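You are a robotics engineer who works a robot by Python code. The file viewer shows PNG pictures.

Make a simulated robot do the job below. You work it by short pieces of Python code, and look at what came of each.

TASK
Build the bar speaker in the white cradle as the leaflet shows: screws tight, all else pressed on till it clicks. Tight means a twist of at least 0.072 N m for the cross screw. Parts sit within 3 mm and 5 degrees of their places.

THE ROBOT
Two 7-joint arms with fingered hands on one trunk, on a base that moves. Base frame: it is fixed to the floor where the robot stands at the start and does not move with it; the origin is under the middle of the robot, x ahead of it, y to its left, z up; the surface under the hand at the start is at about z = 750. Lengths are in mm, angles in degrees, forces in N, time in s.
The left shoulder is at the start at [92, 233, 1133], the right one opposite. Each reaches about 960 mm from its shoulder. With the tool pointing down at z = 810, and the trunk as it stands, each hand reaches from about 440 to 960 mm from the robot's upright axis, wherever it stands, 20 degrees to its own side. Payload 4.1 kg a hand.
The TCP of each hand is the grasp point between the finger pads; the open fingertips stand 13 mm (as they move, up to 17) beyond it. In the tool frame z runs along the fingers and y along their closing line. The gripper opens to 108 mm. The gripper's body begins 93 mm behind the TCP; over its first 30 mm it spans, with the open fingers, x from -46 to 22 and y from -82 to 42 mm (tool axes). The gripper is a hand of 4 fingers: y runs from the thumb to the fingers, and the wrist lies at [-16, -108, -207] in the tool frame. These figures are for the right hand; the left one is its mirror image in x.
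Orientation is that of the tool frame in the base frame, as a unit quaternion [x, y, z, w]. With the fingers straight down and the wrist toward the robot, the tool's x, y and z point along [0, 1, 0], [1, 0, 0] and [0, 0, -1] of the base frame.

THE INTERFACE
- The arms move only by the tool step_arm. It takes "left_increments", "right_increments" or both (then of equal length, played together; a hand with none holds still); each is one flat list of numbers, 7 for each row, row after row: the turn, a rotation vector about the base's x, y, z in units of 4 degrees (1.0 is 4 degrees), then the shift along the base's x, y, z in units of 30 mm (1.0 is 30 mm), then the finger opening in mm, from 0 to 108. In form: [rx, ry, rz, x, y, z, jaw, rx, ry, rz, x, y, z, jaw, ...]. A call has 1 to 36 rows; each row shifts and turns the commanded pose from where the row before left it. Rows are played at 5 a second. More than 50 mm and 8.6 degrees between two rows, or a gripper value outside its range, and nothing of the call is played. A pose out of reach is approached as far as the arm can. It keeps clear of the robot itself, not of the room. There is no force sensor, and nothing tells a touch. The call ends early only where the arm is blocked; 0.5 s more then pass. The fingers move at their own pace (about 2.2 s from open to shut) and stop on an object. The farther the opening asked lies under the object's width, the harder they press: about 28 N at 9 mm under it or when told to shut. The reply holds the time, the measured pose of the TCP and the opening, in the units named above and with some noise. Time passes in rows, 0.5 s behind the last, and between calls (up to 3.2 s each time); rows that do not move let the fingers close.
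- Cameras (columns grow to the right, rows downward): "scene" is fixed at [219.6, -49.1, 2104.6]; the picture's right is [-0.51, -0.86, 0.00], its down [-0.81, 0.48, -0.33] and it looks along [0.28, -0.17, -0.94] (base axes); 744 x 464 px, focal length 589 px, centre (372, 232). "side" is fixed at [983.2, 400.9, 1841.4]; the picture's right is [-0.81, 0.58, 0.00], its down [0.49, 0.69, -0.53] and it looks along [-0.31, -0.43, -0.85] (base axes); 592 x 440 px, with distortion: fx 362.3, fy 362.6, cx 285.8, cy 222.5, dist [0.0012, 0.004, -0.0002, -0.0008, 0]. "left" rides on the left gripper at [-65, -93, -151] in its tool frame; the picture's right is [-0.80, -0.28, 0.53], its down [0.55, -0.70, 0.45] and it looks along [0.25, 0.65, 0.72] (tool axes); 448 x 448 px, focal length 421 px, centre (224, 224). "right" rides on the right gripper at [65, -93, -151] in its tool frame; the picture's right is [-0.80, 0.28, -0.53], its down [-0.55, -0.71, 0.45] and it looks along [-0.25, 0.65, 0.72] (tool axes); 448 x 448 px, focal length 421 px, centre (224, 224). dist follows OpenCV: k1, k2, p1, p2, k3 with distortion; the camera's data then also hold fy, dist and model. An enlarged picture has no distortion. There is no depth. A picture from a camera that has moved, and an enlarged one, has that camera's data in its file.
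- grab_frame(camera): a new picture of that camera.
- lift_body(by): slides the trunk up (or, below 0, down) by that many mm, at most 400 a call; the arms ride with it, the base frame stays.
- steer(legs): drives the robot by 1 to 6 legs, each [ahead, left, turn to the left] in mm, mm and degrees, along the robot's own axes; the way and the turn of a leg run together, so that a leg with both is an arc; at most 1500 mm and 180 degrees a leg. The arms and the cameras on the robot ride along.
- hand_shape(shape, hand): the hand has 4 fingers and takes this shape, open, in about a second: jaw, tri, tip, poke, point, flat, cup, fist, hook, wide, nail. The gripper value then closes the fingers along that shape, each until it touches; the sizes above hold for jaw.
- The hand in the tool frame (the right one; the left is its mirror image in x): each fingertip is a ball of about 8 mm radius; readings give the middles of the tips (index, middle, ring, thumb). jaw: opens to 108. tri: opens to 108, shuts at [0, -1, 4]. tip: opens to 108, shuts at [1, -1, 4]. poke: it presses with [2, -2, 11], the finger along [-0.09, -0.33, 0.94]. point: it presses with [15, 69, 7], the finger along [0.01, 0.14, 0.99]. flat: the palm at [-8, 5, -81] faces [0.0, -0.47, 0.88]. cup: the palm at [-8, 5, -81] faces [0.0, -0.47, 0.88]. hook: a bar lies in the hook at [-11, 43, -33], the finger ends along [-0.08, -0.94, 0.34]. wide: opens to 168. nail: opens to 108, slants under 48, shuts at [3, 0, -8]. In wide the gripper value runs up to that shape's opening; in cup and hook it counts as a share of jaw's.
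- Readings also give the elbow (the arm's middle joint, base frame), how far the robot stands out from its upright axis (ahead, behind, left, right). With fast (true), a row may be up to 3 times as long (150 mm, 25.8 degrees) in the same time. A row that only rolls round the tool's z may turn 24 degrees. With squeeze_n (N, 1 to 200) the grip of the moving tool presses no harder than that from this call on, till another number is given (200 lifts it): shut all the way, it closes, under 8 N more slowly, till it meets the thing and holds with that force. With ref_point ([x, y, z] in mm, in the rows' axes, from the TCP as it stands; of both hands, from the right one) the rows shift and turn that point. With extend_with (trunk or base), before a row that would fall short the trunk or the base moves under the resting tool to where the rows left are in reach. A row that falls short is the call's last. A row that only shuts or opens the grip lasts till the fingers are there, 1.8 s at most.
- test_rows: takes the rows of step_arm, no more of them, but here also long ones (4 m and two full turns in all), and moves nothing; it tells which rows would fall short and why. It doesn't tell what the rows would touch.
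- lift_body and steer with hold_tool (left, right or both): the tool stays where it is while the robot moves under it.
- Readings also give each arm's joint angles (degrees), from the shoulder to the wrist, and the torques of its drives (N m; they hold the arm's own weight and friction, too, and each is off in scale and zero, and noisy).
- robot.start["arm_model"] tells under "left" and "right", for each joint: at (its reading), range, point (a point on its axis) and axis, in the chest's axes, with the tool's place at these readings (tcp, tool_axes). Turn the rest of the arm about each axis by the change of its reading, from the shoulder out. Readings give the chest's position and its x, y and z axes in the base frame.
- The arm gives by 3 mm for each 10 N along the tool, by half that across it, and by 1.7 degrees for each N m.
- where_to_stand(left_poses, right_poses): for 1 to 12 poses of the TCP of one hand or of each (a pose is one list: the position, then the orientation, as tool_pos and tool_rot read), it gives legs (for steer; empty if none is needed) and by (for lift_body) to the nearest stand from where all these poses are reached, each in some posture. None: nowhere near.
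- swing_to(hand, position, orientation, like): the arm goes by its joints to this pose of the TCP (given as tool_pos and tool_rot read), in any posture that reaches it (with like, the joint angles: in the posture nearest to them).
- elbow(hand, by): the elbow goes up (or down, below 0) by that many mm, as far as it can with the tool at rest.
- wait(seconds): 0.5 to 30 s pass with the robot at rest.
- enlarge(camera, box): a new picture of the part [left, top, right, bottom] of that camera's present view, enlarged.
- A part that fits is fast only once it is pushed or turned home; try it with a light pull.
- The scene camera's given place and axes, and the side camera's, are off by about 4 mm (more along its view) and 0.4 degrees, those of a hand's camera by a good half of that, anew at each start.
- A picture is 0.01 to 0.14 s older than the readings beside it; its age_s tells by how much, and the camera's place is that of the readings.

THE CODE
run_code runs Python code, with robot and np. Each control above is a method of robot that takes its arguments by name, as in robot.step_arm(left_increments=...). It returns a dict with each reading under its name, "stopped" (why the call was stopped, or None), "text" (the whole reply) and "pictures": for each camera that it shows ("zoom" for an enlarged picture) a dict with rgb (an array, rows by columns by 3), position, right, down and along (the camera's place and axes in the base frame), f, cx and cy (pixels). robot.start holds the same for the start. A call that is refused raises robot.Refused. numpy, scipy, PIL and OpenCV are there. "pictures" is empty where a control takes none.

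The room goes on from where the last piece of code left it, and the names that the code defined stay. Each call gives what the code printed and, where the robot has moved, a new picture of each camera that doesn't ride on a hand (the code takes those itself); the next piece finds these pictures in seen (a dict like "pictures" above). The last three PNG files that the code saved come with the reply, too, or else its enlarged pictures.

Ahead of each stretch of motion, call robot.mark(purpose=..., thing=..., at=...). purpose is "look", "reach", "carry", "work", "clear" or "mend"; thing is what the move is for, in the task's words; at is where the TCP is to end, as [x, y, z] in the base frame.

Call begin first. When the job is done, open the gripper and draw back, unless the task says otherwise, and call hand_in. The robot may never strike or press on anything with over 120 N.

Request:
begin()

```text
The code runs in /workdir/runs/start0.
t: 0.0
left_tool_pos: [673.6, 5.0, 1035.0]
left_tool_rot: [0.707, 0.707, 0.0, -0.001]
left_gripper_width: 107.6
left_shape: jaw
left_fingertips: [[-8.9, 60.6, 4.2], [10.9, 61.1, 4.1], [28.4, 62.5, -0.2], [7.3, -61.8, 1.0]]
left_joint angles: [90.2, 39.7, -68.4, 107.0, 61.0, -90.4, 84.8]
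left_joint torques: [24.58, 8.13, 10.51, -2.49, -1.62, -0.06, 0.26]
left_elbow: [454.7, 346.0, 1180.1]
right_tool_pos: [480.4, -474.1, 1002.1]
right_tool_rot: [0.707, 0.707, 0.0, -0.002]
right_gripper_width: 107.8
right_shape: jaw
right_fingertips: [[9.2, 61.7, 4.3], [-10.7, 62.9, 3.9], [-28.4, 62.2, -0.1], [-7.1, -61.2, 2.2]]
right_joint angles: [-1.1, 146.5, -34.3, 131.5, 45.8, -0.6, 87.5]
right_joint torques: [10.88, 10.04, 6.02, -5.09, 0.05, -0.15, 0.11]
right_elbow: [98.4, -466.6, 1423.6]
trunk travel left (down, up): [-619.0, 321.0]
robot x, y, heading: [0.5, -1.5, 0.3]
stands out: [756.0, 289.0, 401.0, 556.0]
chest position: [3.8, -1.8, 1113.4]
chest axes: [[1.0, 0.0, -0.0035], [0.0, 1.0, 0.0014], [0.0035, -0.0014, 1.0]]
at 0 s; pictures: scene, side
```

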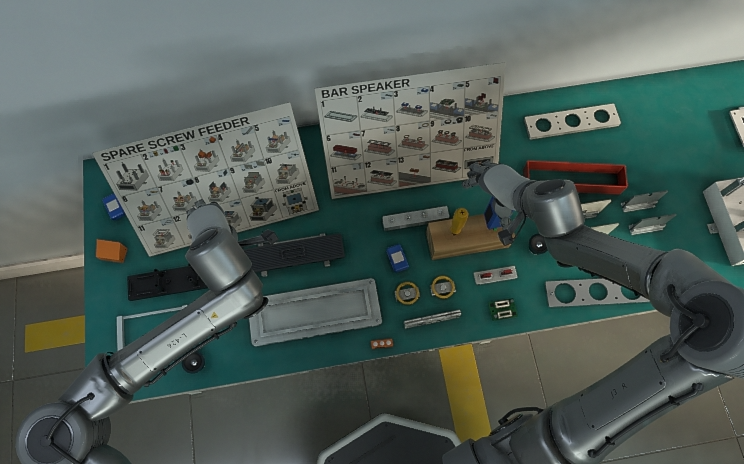

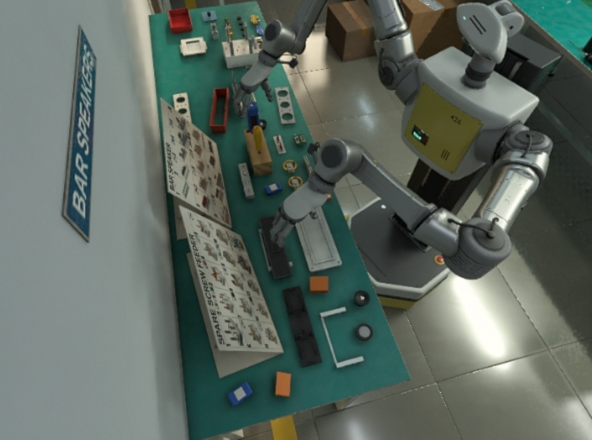

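```python
import numpy as np
from PIL import Image
print(robot.start.keys())
print(robot.start['arm_model'])
def sv(p,name,s=1):
    im=Image.fromarray(p['rgb'])
    if s!=1: im=im.resize((int(im.width*s),int(im.height*s)),Image.LANCZOS)
    im.save(name)
r=robot.enlarge(camera='scene',box=[310,60,510,200])
print(r['text'])
p=r['pictures']['zoom']; print(p['rgb'].shape, {k:v for k,v in p.items() if k!='rgb'})
```

```text
dict_keys(['stopped', 'text', 't', 'left_tool_pos', 'left_tool_rot', 'left_gripper_width', 'left_shape', 'left_fingertips', 'left_joint angles', 'left_joint torques', 'left_elbow', 'right_tool_pos', 'right_tool_rot', 'right_gripper_width', 'right_shape', 'right_fingertips', 'right_joint angles', 'right_joint torques', 'right_elbow', 'trunk travel left (down, up)', 'robot x, y, heading', 'stands out', 'chest position', 'chest axes', 'pictures', 'arm_model'])
{'left': {'at': [90.2, 39.66, -68.4, 107.02, 61.01, -90.43, 84.84], 'range': [[-66.0, 170.0], [-23.0, 147.0], [-147.0, 147.0], [2.0, 144.0], [-164.0, 164.0], [-115.0, 115.0], [-172.0, 172.0]], 'point': [[66.1, 167.2, 0.3], [87.7, 234.4, 21.1], [193.8, 276.2, 34.8], [452.6, 344.5, 69.8], [490.8, 241.7, 80.9], [557.7, 24.2, 134.2], [591.0, 24.1, 90.5]], 'axis': [[0.001, -0.9557, -0.2942], [-0.0068, -0.2942, 0.9557], [-0.9237, -0.3644, -0.1188], [0.1474, -0.0517, -0.9877], [-0.0678, 0.9958, -0.0622], [-0.7917, -0.0917, -0.604], [-0.6066, 0.0009, 0.795]], 'slides': [False, False, False, False, False, False, False], 'tcp': [667.2, 7.7, -72.0], 'tool_axes': [[-0.0009, 1.0, -0.0017], [1.0, 0.0009, 0.0061], [0.0061, -0.0017, -1.0]]}, 'right': {'at': [-1.11, 146.5, -34.3, 131.51, 45.84, -0.6, 87.45], 'range': [[-66.0, 170.0], [-23.0, 147.0], [-147.0, 147.0], [2.0, 144.0], [-164.0, 164.0], [-115.0, 115.0], [-172.0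, 172.0]], 'point': [[66.1, -164.1, 0.8], [65.6, -237.7, 0.9], [66.7, -301.0, 96.7], [95.0, -463.6, 310.2], [176.5, -485.6, 239.2], [364.5, -486.3, 100.3], [397.8, -486.4, 56.6]], 'axis': [[-0.001, -0.9549, 0.2968], [-0.9999, 0.0057, 0.0149], [0.0093, -0.5508, 0.8346], [0.5742, 0.6862, 0.4465], [0.6069, 0.0093, -0.7947], [0.7942, -0.0437, 0.606], [0.6066, -0.0011, -0.795]], 'slides': [False, False, False, False, False, False, False], 'tcp': [473.9, -470.4, -106.0], 'tool_axes': [[0.0001, 1.0, -0.0013], [1.0, -0.0001, 0.006], [0.006, -0.0013, -1.0]]}}
3.31 times; it has an f, cx and cy of its own
(464, 744, 3) {'position': array([ 219.6,  -49.1, 2104.6]), 'right': array([-0.5087, -0.861 ,  0.    ]), 'down': array([-0.8131,  0.4804, -0.3287]), 'along': array([ 0.283 , -0.1672, -0.9444]), 'f': 1950.9, 'cx': 246.1, 'cy': 570.1, 'age_s': 0.016}
at 0 s; pictures: 002_zoom.png
```

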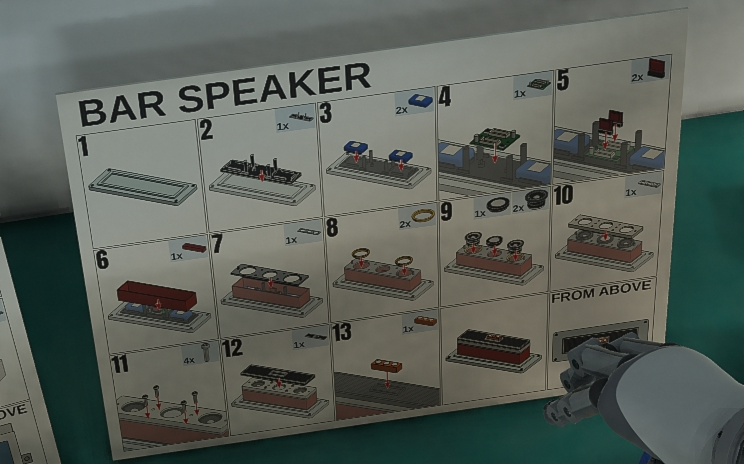

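```python
def zoom(cam,box,name=None,s=1,gain=1.0):
    r=robot.enlarge(camera=cam,box=[int(round(b)) for b in box])
    p=r['pictures']['zoom']
    if name:
        a=np.clip(p['rgb'].astype(float)*gain,0,255).astype(np.uint8)
        im=Image.fromarray(a)
        if s!=1: im=im.resize((int(im.width*s),int(im.height*s)),Image.LANCZOS)
        im.save(name)
    return p
z1=zoom('scene',[315,85,415,147],'a.png',2,1.5)
z2=zoom('scene',[405,72,505,134],'b.png',2,1.5)
z3=zoom('scene',[322,135,422,197],'c.png',2,1.5)
print(z1['f'])
```

```text
4379.5
at 0 s; pictures: a.png, b.png, c.png
```

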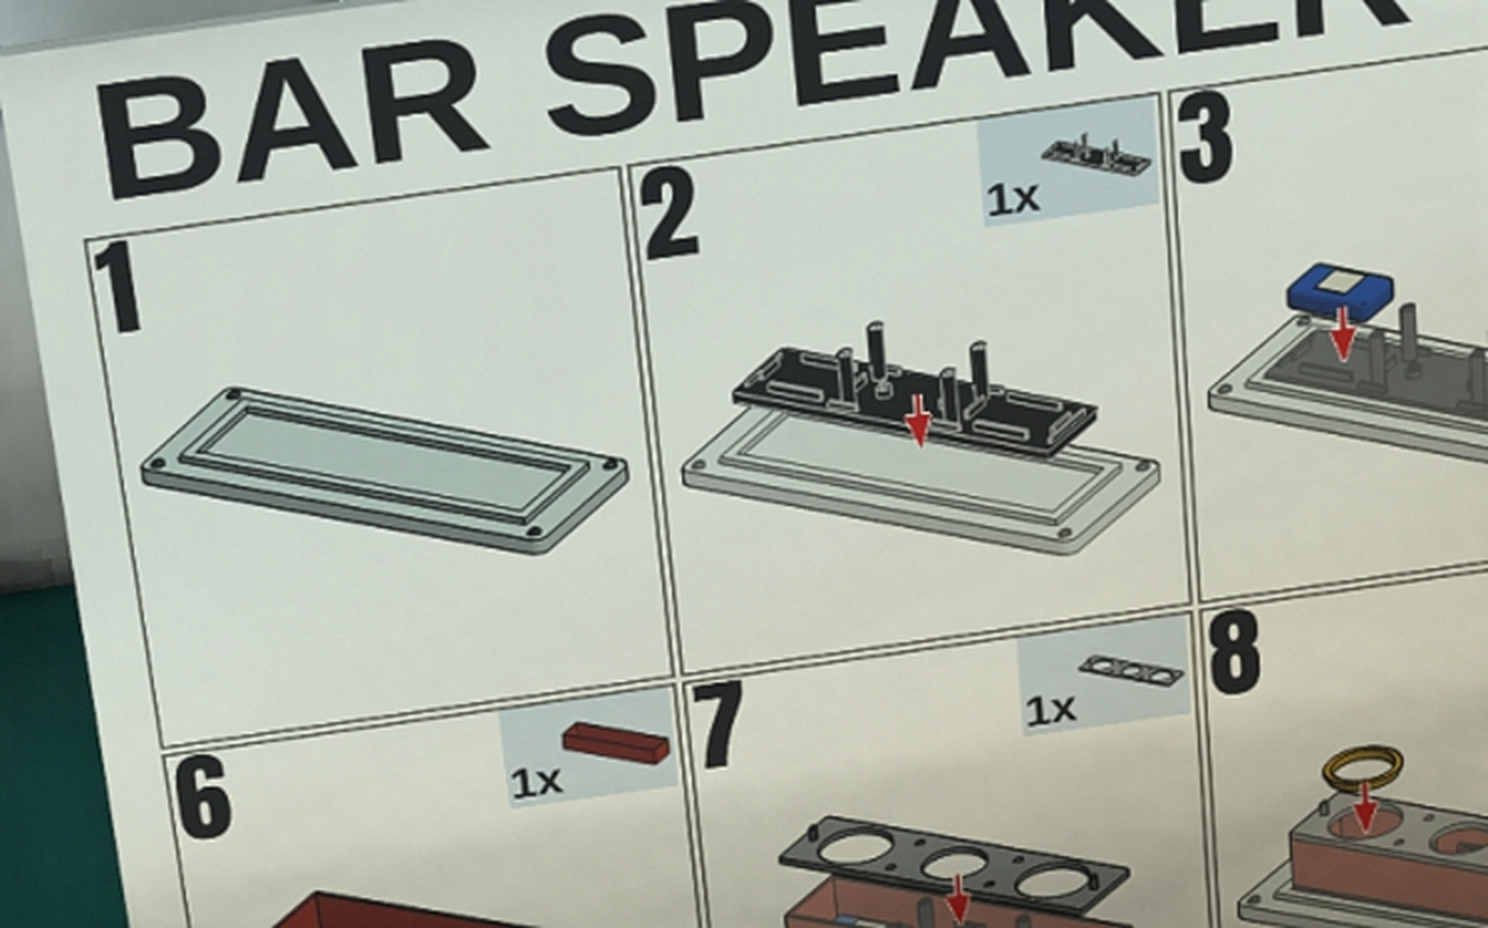

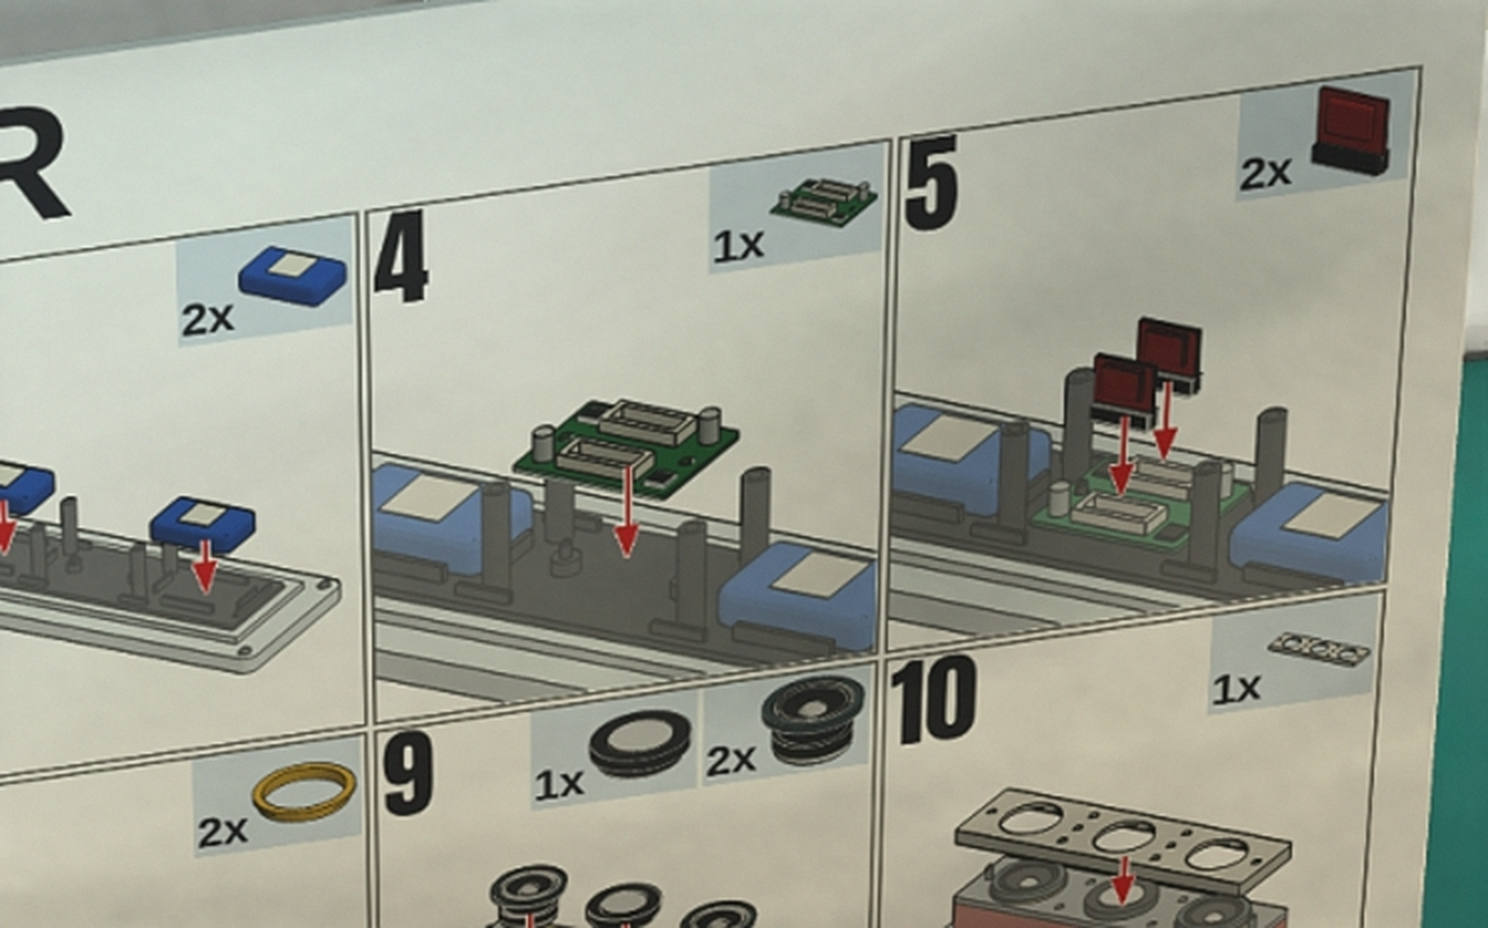

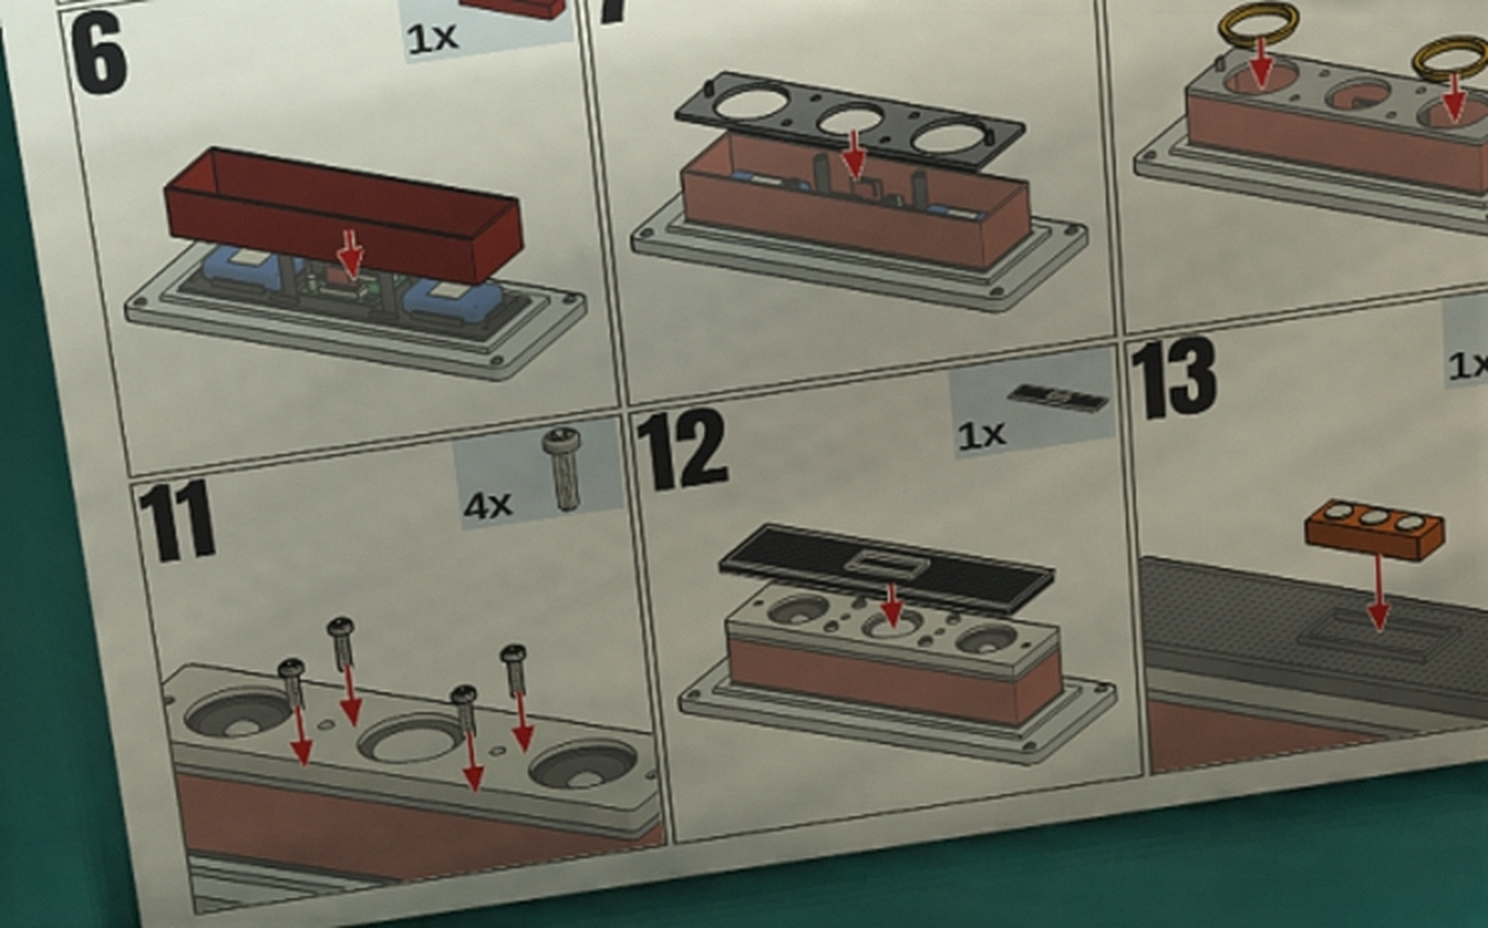

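```python
z=zoom('scene',[400,118,504,183],'a.png',2,1.5)
z=zoom('scene',[90,100,320,260],'b.png',2,1.5)
z=zoom('scene',[360,190,560,360],'c.png',2,1.5)
```

```text
at 0 s; pictures: a.png, b.png, c.png
```

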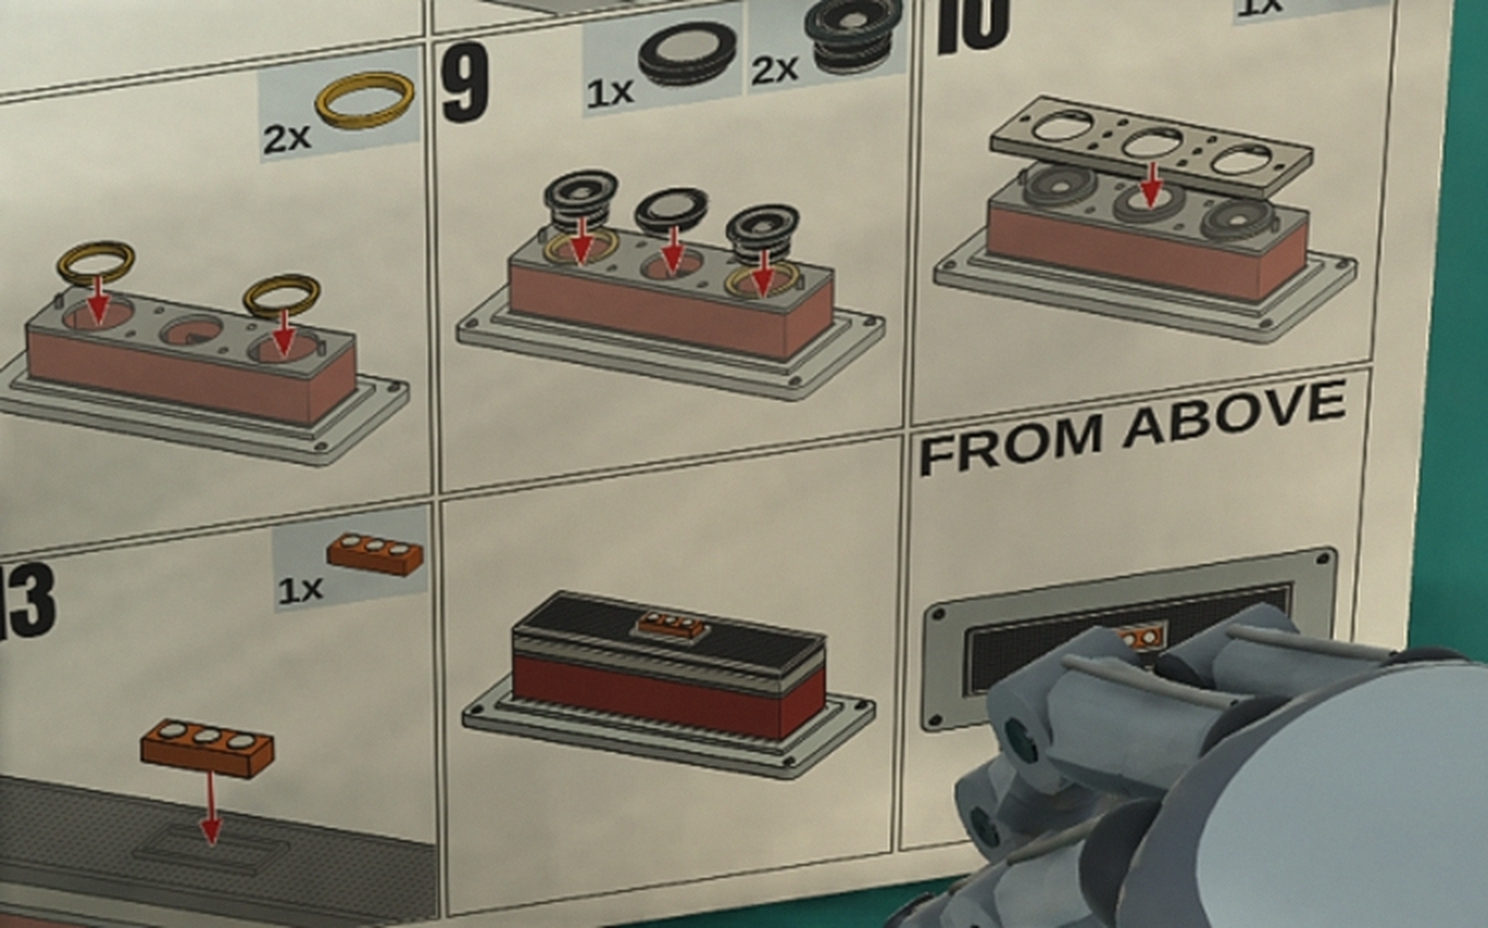

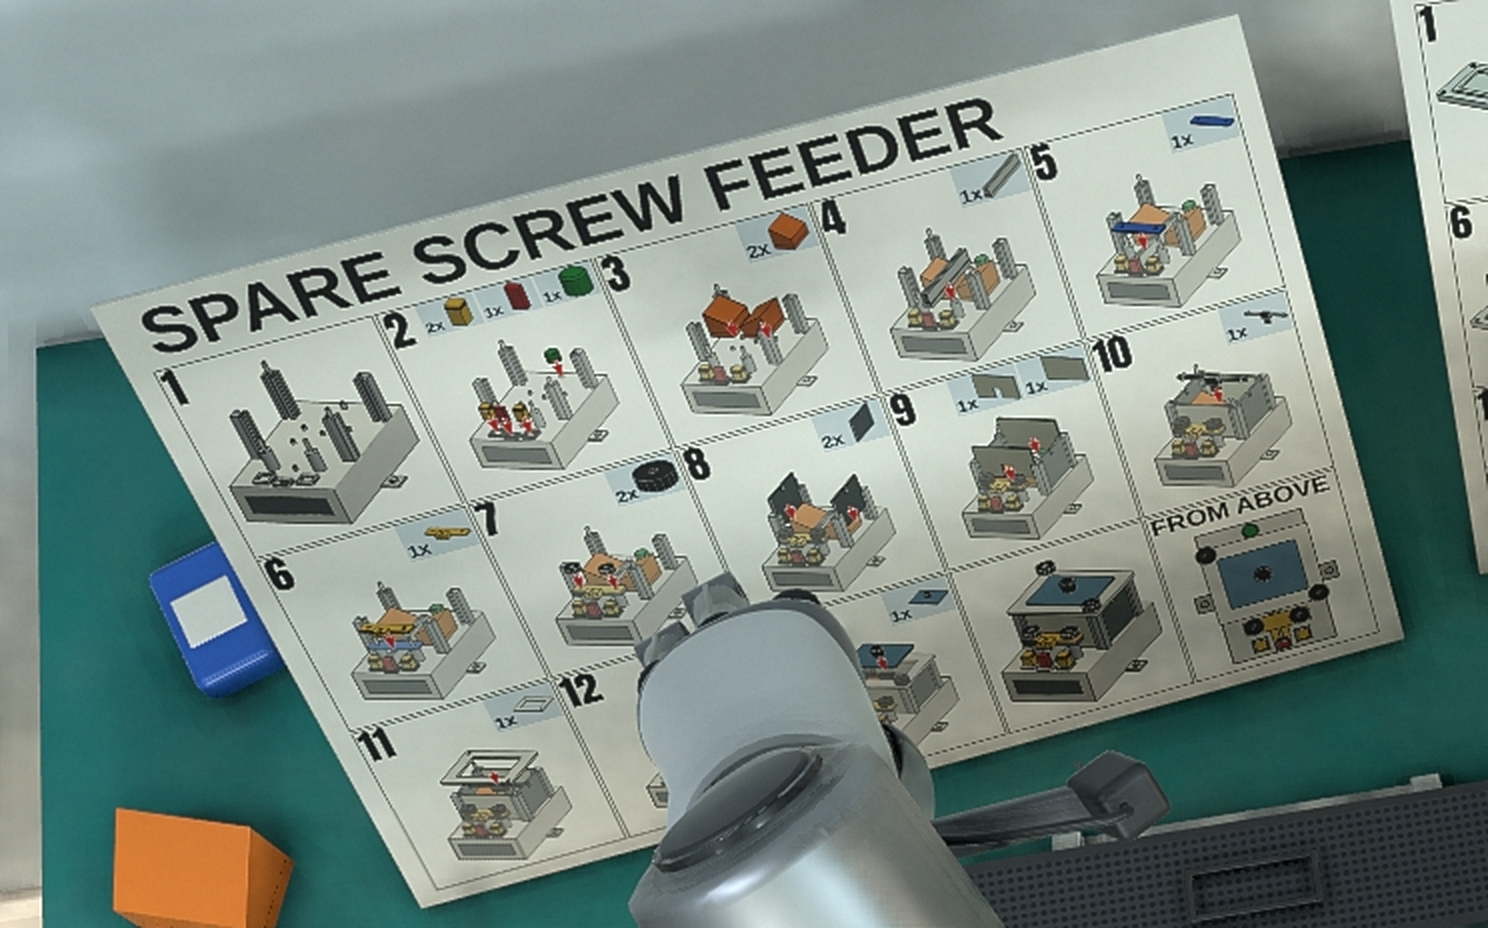

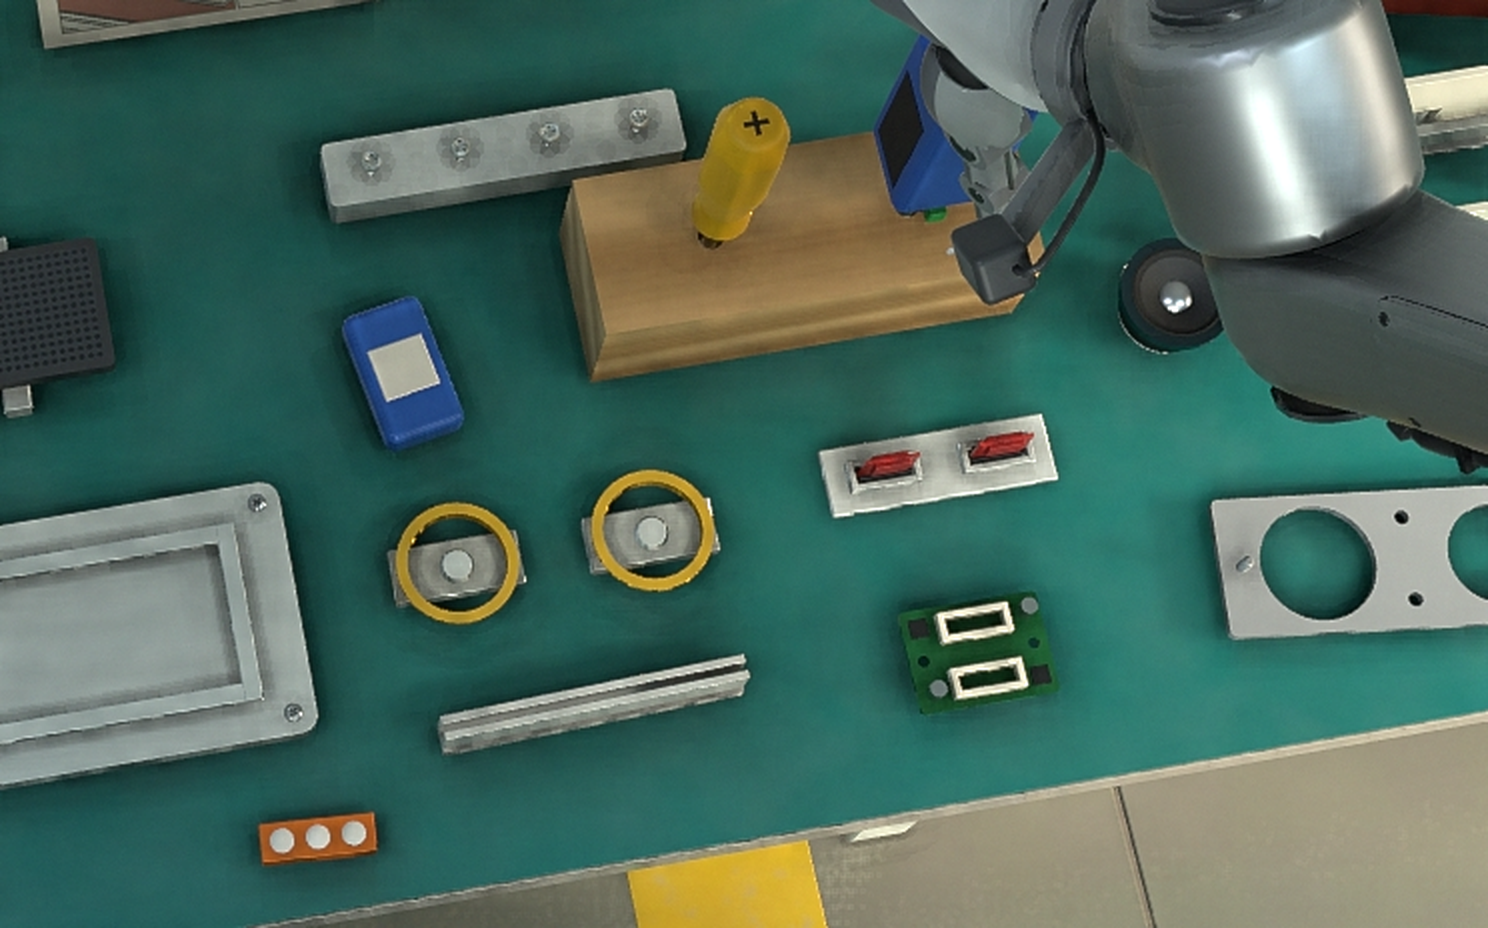

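```python
z=zoom('scene',[90,220,400,410],'a.png',2,1.3)
z=zoom('scene',[490,60,744,330],'b.png',2,1.3)
z=zoom('side',[140,0,330,200],'c.png',2,1.3)
```

```text
at 0 s; pictures: a.png, b.png, c.png
```

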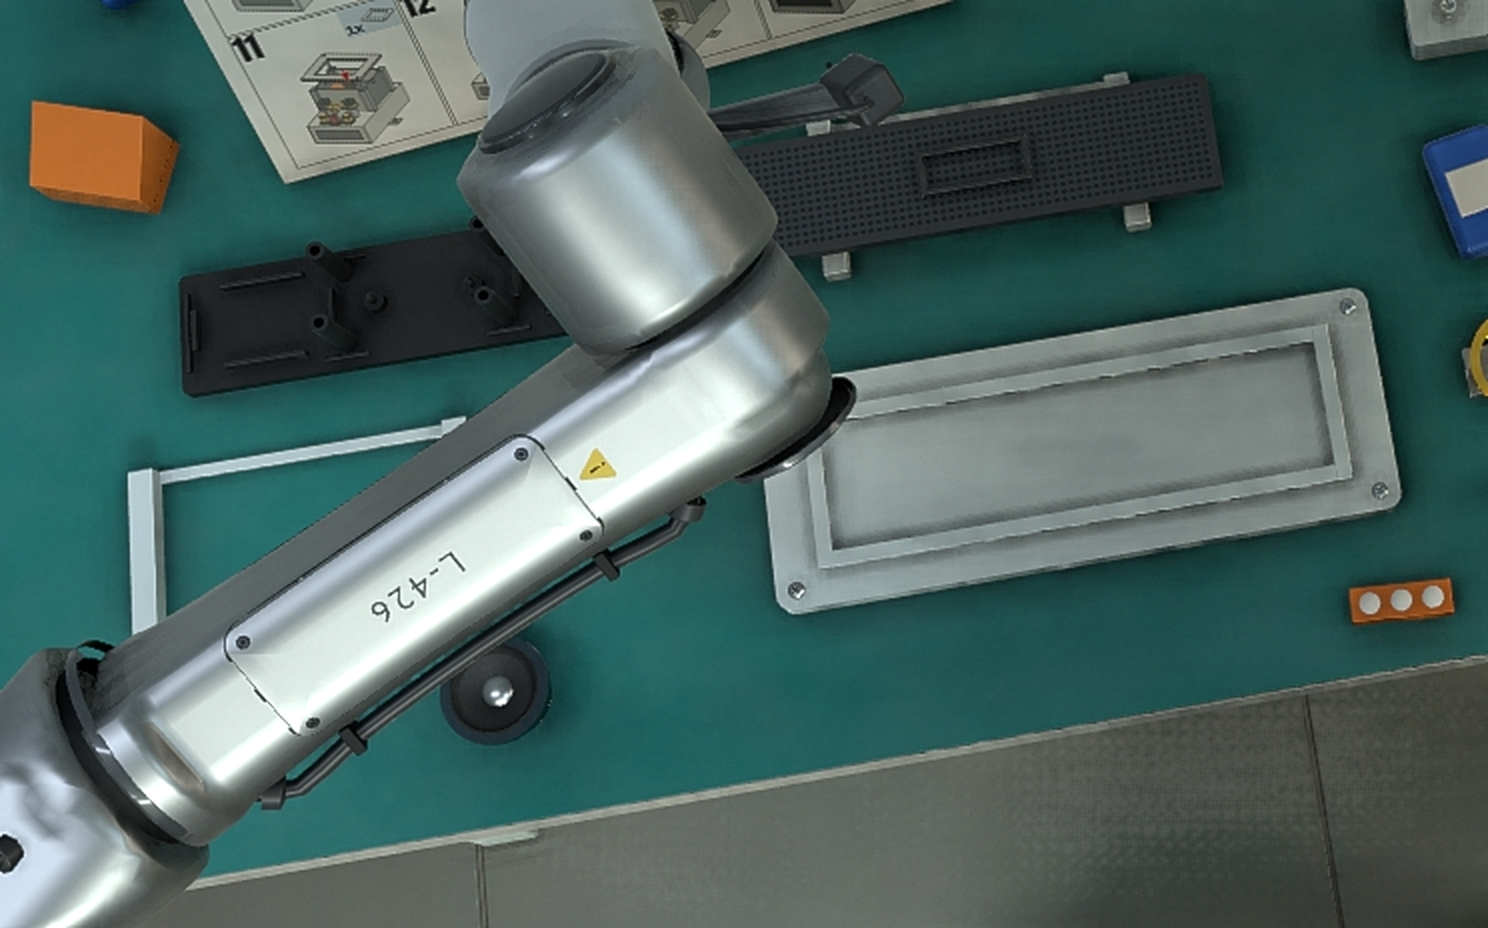

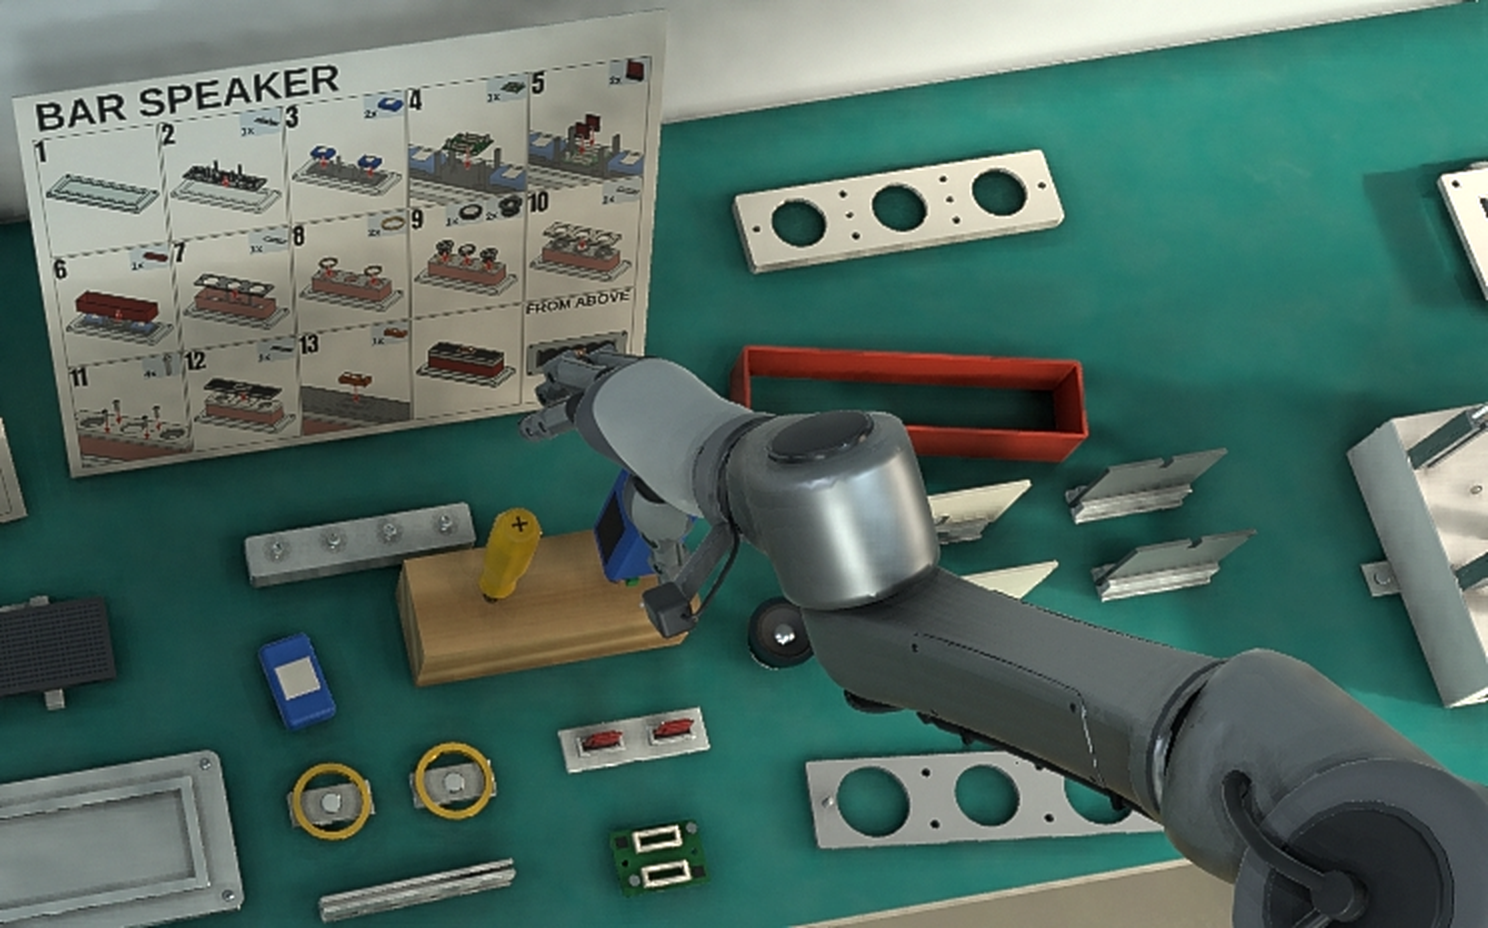

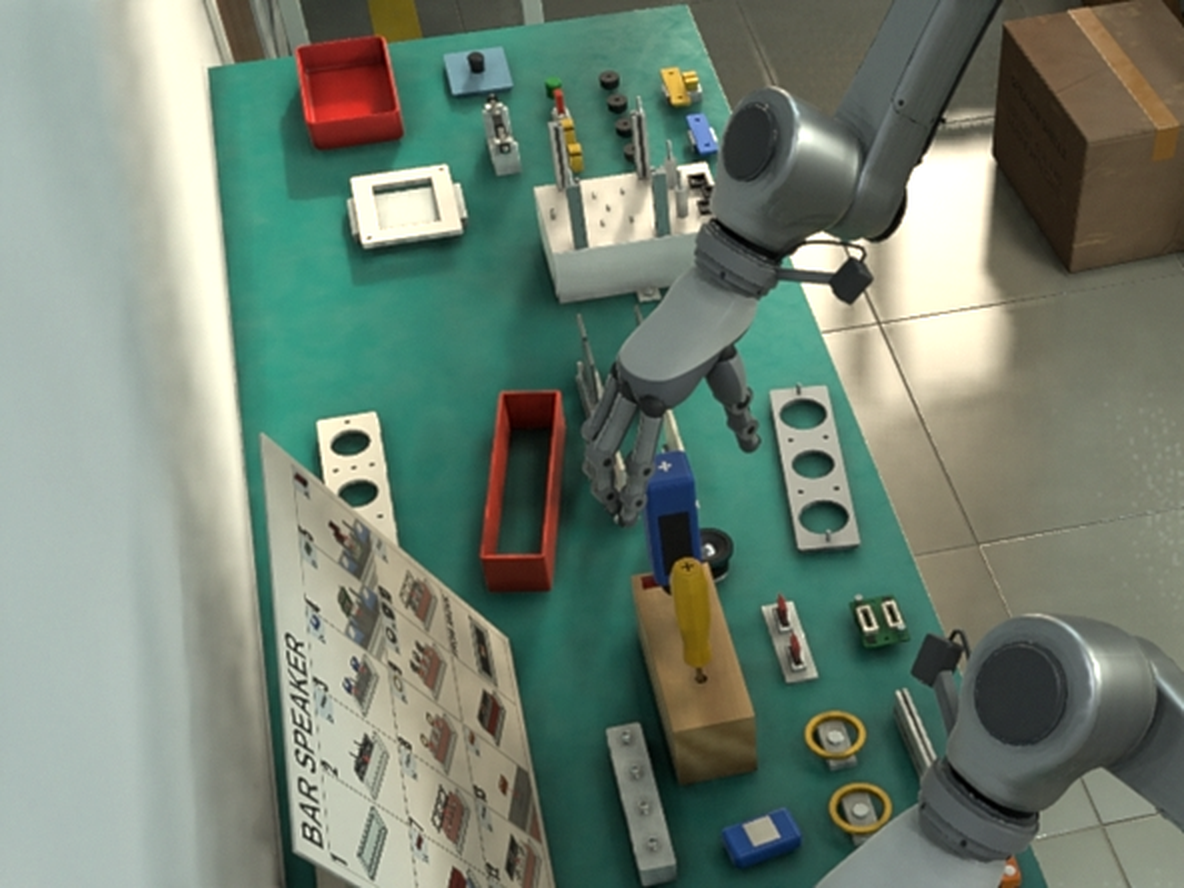

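```python
z=zoom('side',[200,200,420,420],'a.png',2,1.3)
L0=robot.grab_frame(camera='left')['pictures']['left']; sv(L0,'b.png',2)
R0=robot.grab_frame(camera='right')['pictures']['right']; sv(R0,'c.png',2)
print({k:v for k,v in L0.items() if k!='rgb'})
print({k:v for k,v in R0.items() if k!='rgb'})
print({k:v for k,v in robot.start['pictures']['side'].items() if k!='rgb'})
print({k:v for k,v in z.items() if k!='rgb'})
```

```text
{'position': array([ 582. ,  -60.5, 1186.5]), 'right': array([-0.2832, -0.798 , -0.532 ]), 'down': array([-0.7064,  0.5488, -0.447 ]), 'along': array([ 0.6487,  0.2491, -0.7191]), 'f': 421.3, 'cx': 224.0, 'cy': 224.0, 'age_s': 0.035}
{'position': array([ 386.9, -409.5, 1151.7]), 'right': array([ 0.2855, -0.7976,  0.5314]), 'down': array([-0.7067, -0.5497, -0.4454]), 'along': array([ 0.6473, -0.2484, -0.7206]), 'f': 421.3, 'cx': 224.0, 'cy': 224.0, 'age_s': 0.024}
{'position': array([ 983.2,  400.9, 1841.4]), 'right': array([-0.8115,  0.5844,  0.    ]), 'down': array([ 0.494 ,  0.6861, -0.5341]), 'along': array([-0.3121, -0.4334, -0.8454]), 'f': 362.3, 'cx': 285.8, 'cy': 222.5, 'fy': 362.6, 'dist': array([ 0.0012,  0.004 , -0.0002, -0.0008,  0.    ]), 'model': 'radial', 'age_s': 0.042}
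{'position': array([ 983.2,  400.9, 1841.4]), 'right': array([-0.8115,  0.5844,  0.    ]), 'down': array([ 0.494 ,  0.6861, -0.5341]), 'along': array([-0.3121, -0.4334, -0.8454]), 'f': 732.1, 'cx': 246.8, 'cy': 45.3, 'age_s': 0.042}
at 0 s; pictures: a.png, b.png, c.png
```

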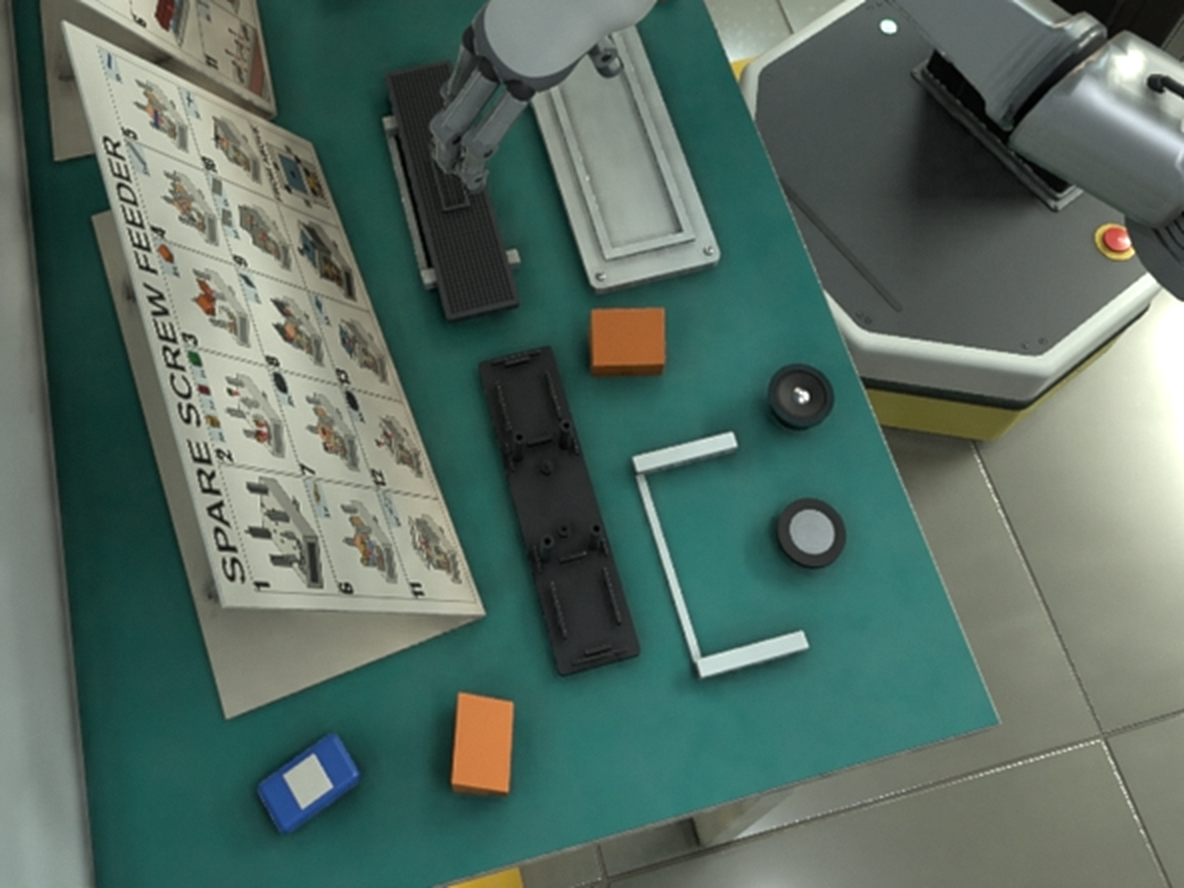

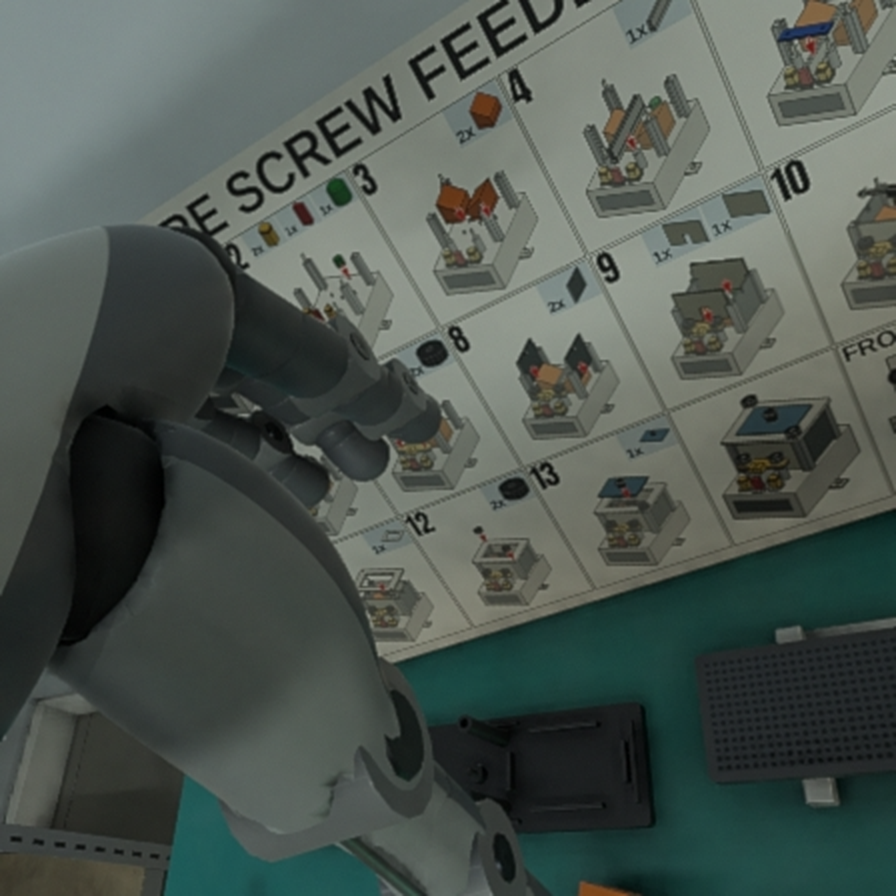

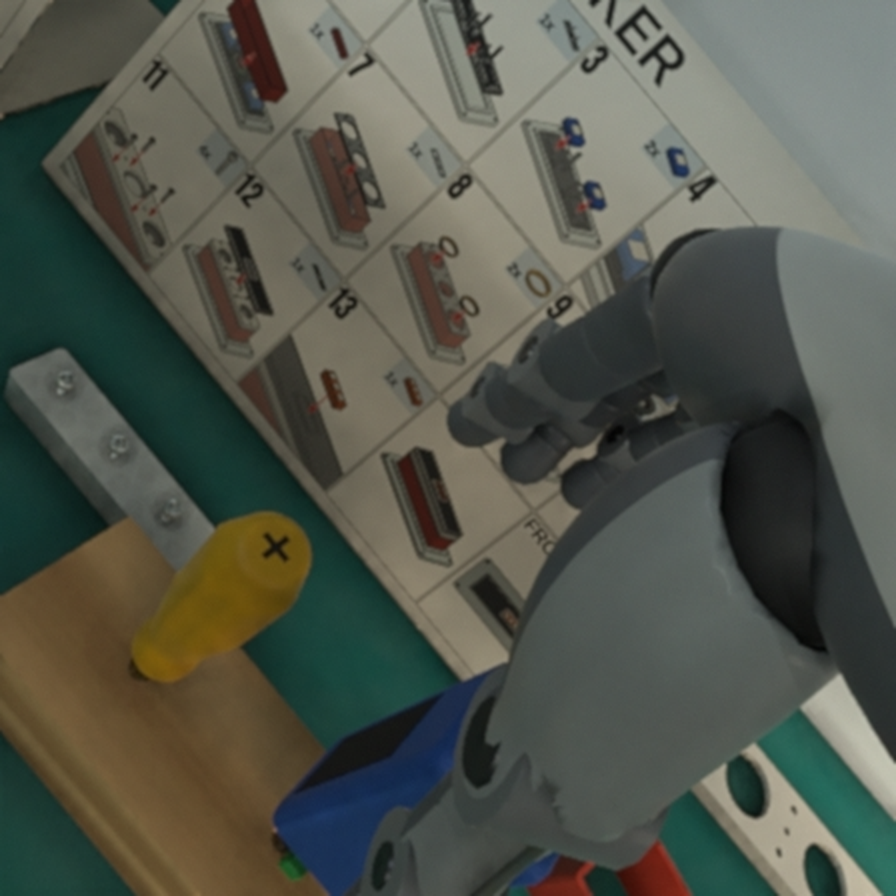

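```python
import cv2, pickle
from scipy.spatial.transform import Rotation as Rot
from PIL import ImageDraw
def proj(p,X):
    X=np.asarray(X,float); d=X-p['position']
    R=np.array([p['right'],p['down'],p['along']]); 
    c=d@R.T
    x=c[...,0]/c[...,2]; y=c[...,1]/c[...,2]
    return np.stack([p['f']*x+p['cx'],p.get('fy',p['f'])*y+p['cy']],-1)
def ray(p,uv):
    uv=np.asarray(uv,float)
    d=((uv[...,0:1]-p['cx'])/p['f'])*p['right']+((uv[...,1:2]-p['cy'])/p.get('fy',p['f']))*p['down']+p['along']
    return d/np.linalg.norm(d,axis=-1,keepdims=True)
def onz(p,uv,z):
    d=ray(p,uv); t=(z-p['position'][2])/d[...,2:3]
    return p['position']+t*d
def tri(obs):
    A=np.zeros((3,3));b=np.zeros(3)
    for p,uv in obs:
        d=ray(p,uv);M=np.eye(3)-np.outer(d,d);A+=M;b+=M@p['position']
    X=np.linalg.solve(A,b)
    res=[np.linalg.norm(np.cross(ray(p,uv),X-p['position'])) for p,uv in obs]
    return X,res
def tiles(cam,x0,y0,x1,y1):
    W,H={'scene':(124,77),'side':(99,73)}[cam]
    FW,FH={'scene':(744,464),'side':(592,440)}[cam]
    out=[]
    nx=int(np.ceil((x1-x0-W)/(W-8)))+1; ny=int(np.ceil((y1-y0-H)/(H-8)))+1
    for y in np.linspace(y0,y1-H,ny):
        for x in np.linspace(x0,x1-W,nx):
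            out.append(zoom(cam,[x,y,x+W,y+H]))
    return out
import time
t=time.time()
TS0=tiles('scene',70,80,744,410); print(len(TS0),time.time()-t)
TD0=tiles('side',150,70,420,430); print(len(TD0),time.time()-t)
Image.fromarray(TS0[0]['rgb'][:8,:8]).save('a.png')
```

```text
30 14.009963035583496
18 22.707784414291382
at 0 s; pictures: a.png
```

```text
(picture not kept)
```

```python
from PIL import ImageFont
try: FONT=ImageFont.truetype('DejaVuSans.ttf',13)
except: FONT=ImageFont.load_default()
def ortho(ps,c,z,w,h,res,ang=0):
    # picture: up = direction ang (deg from +x), right = ang-90
    a=np.radians(ang); up=np.array([np.cos(a),np.sin(a),0]); rt=np.array([np.sin(a),-np.cos(a),0])
    W=int(w/res);H=int(h/res)
    u=(np.arange(W)+0.5-W/2)*res; v=(np.arange(H)+0.5-H/2)*res
    U,V=np.meshgrid(u,v)
    X=np.array([c[0],c[1],z])+U[...,None]*rt-V[...,None]*up
    out=np.zeros((H,W,3),np.float32); best=np.zeros((H,W))
    if isinstance(ps,dict): ps=[ps]
    for p in ps:
        uv=proj(p,X).astype(np.float32)
        hh,ww=p['rgb'].shape[:2]
        m=np.minimum(np.minimum(uv[...,0],ww-uv[...,0]),np.minimum(uv[...,1],hh-uv[...,1]))
        m[((X-p['position'])@p['along'])<=0]=-1
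        sel=m>best
        if not sel.any(): continue
        im=cv2.remap(p['rgb'],uv[...,0]-0.5,uv[...,1]-0.5,cv2.INTER_CUBIC,borderMode=cv2.BORDER_REPLICATE)
        out[sel]=im[sel]; best[sel]=m[sel]
    return out
def grid(img,c,res,step,gain=1.0,gamma=1.0,alpha=70):
    a=np.clip(255*(np.clip(img*gain/255,0,1))**gamma,0,255).astype(np.uint8)
    im=Image.fromarray(a).convert('RGBA'); ov=Image.new('RGBA',im.size,(0,0,0,0)); d=ImageDraw.Draw(ov)
    W,H=im.size
    for x in np.arange(np.ceil((c[0]-H/2*res)/step)*step,c[0]+H/2*res,step):
        v=H/2-(x-c[0])/res; d.line([(0,v),(W,v)],fill=(255,255,0,alpha)); d.text((2,v),'%g'%x,fill=(255,255,0,255),font=FONT)
    for y in np.arange(np.ceil((c[1]-W/2*res)/step)*step,c[1]+W/2*res,step):
        u=W/2-(y-c[1])/res; d.line([(u,0),(u,H)],fill=(255,255,0,alpha)); d.text((u+2,2),'%g'%y,fill=(255,255,0,255),font=FONT)
    return Image.alpha_composite(im,ov).convert('RGB')
c=(500,-250)
grid(ortho(TS0,c,750,1500,1200,1.0),c,1.0,50,1.3).save('a.png')
grid(ortho(TD0,c,750,1500,1200,1.0),c,1.0,50,1.3).save('b.png')
```

```text
at 0 s; pictures: a.png, b.png
```

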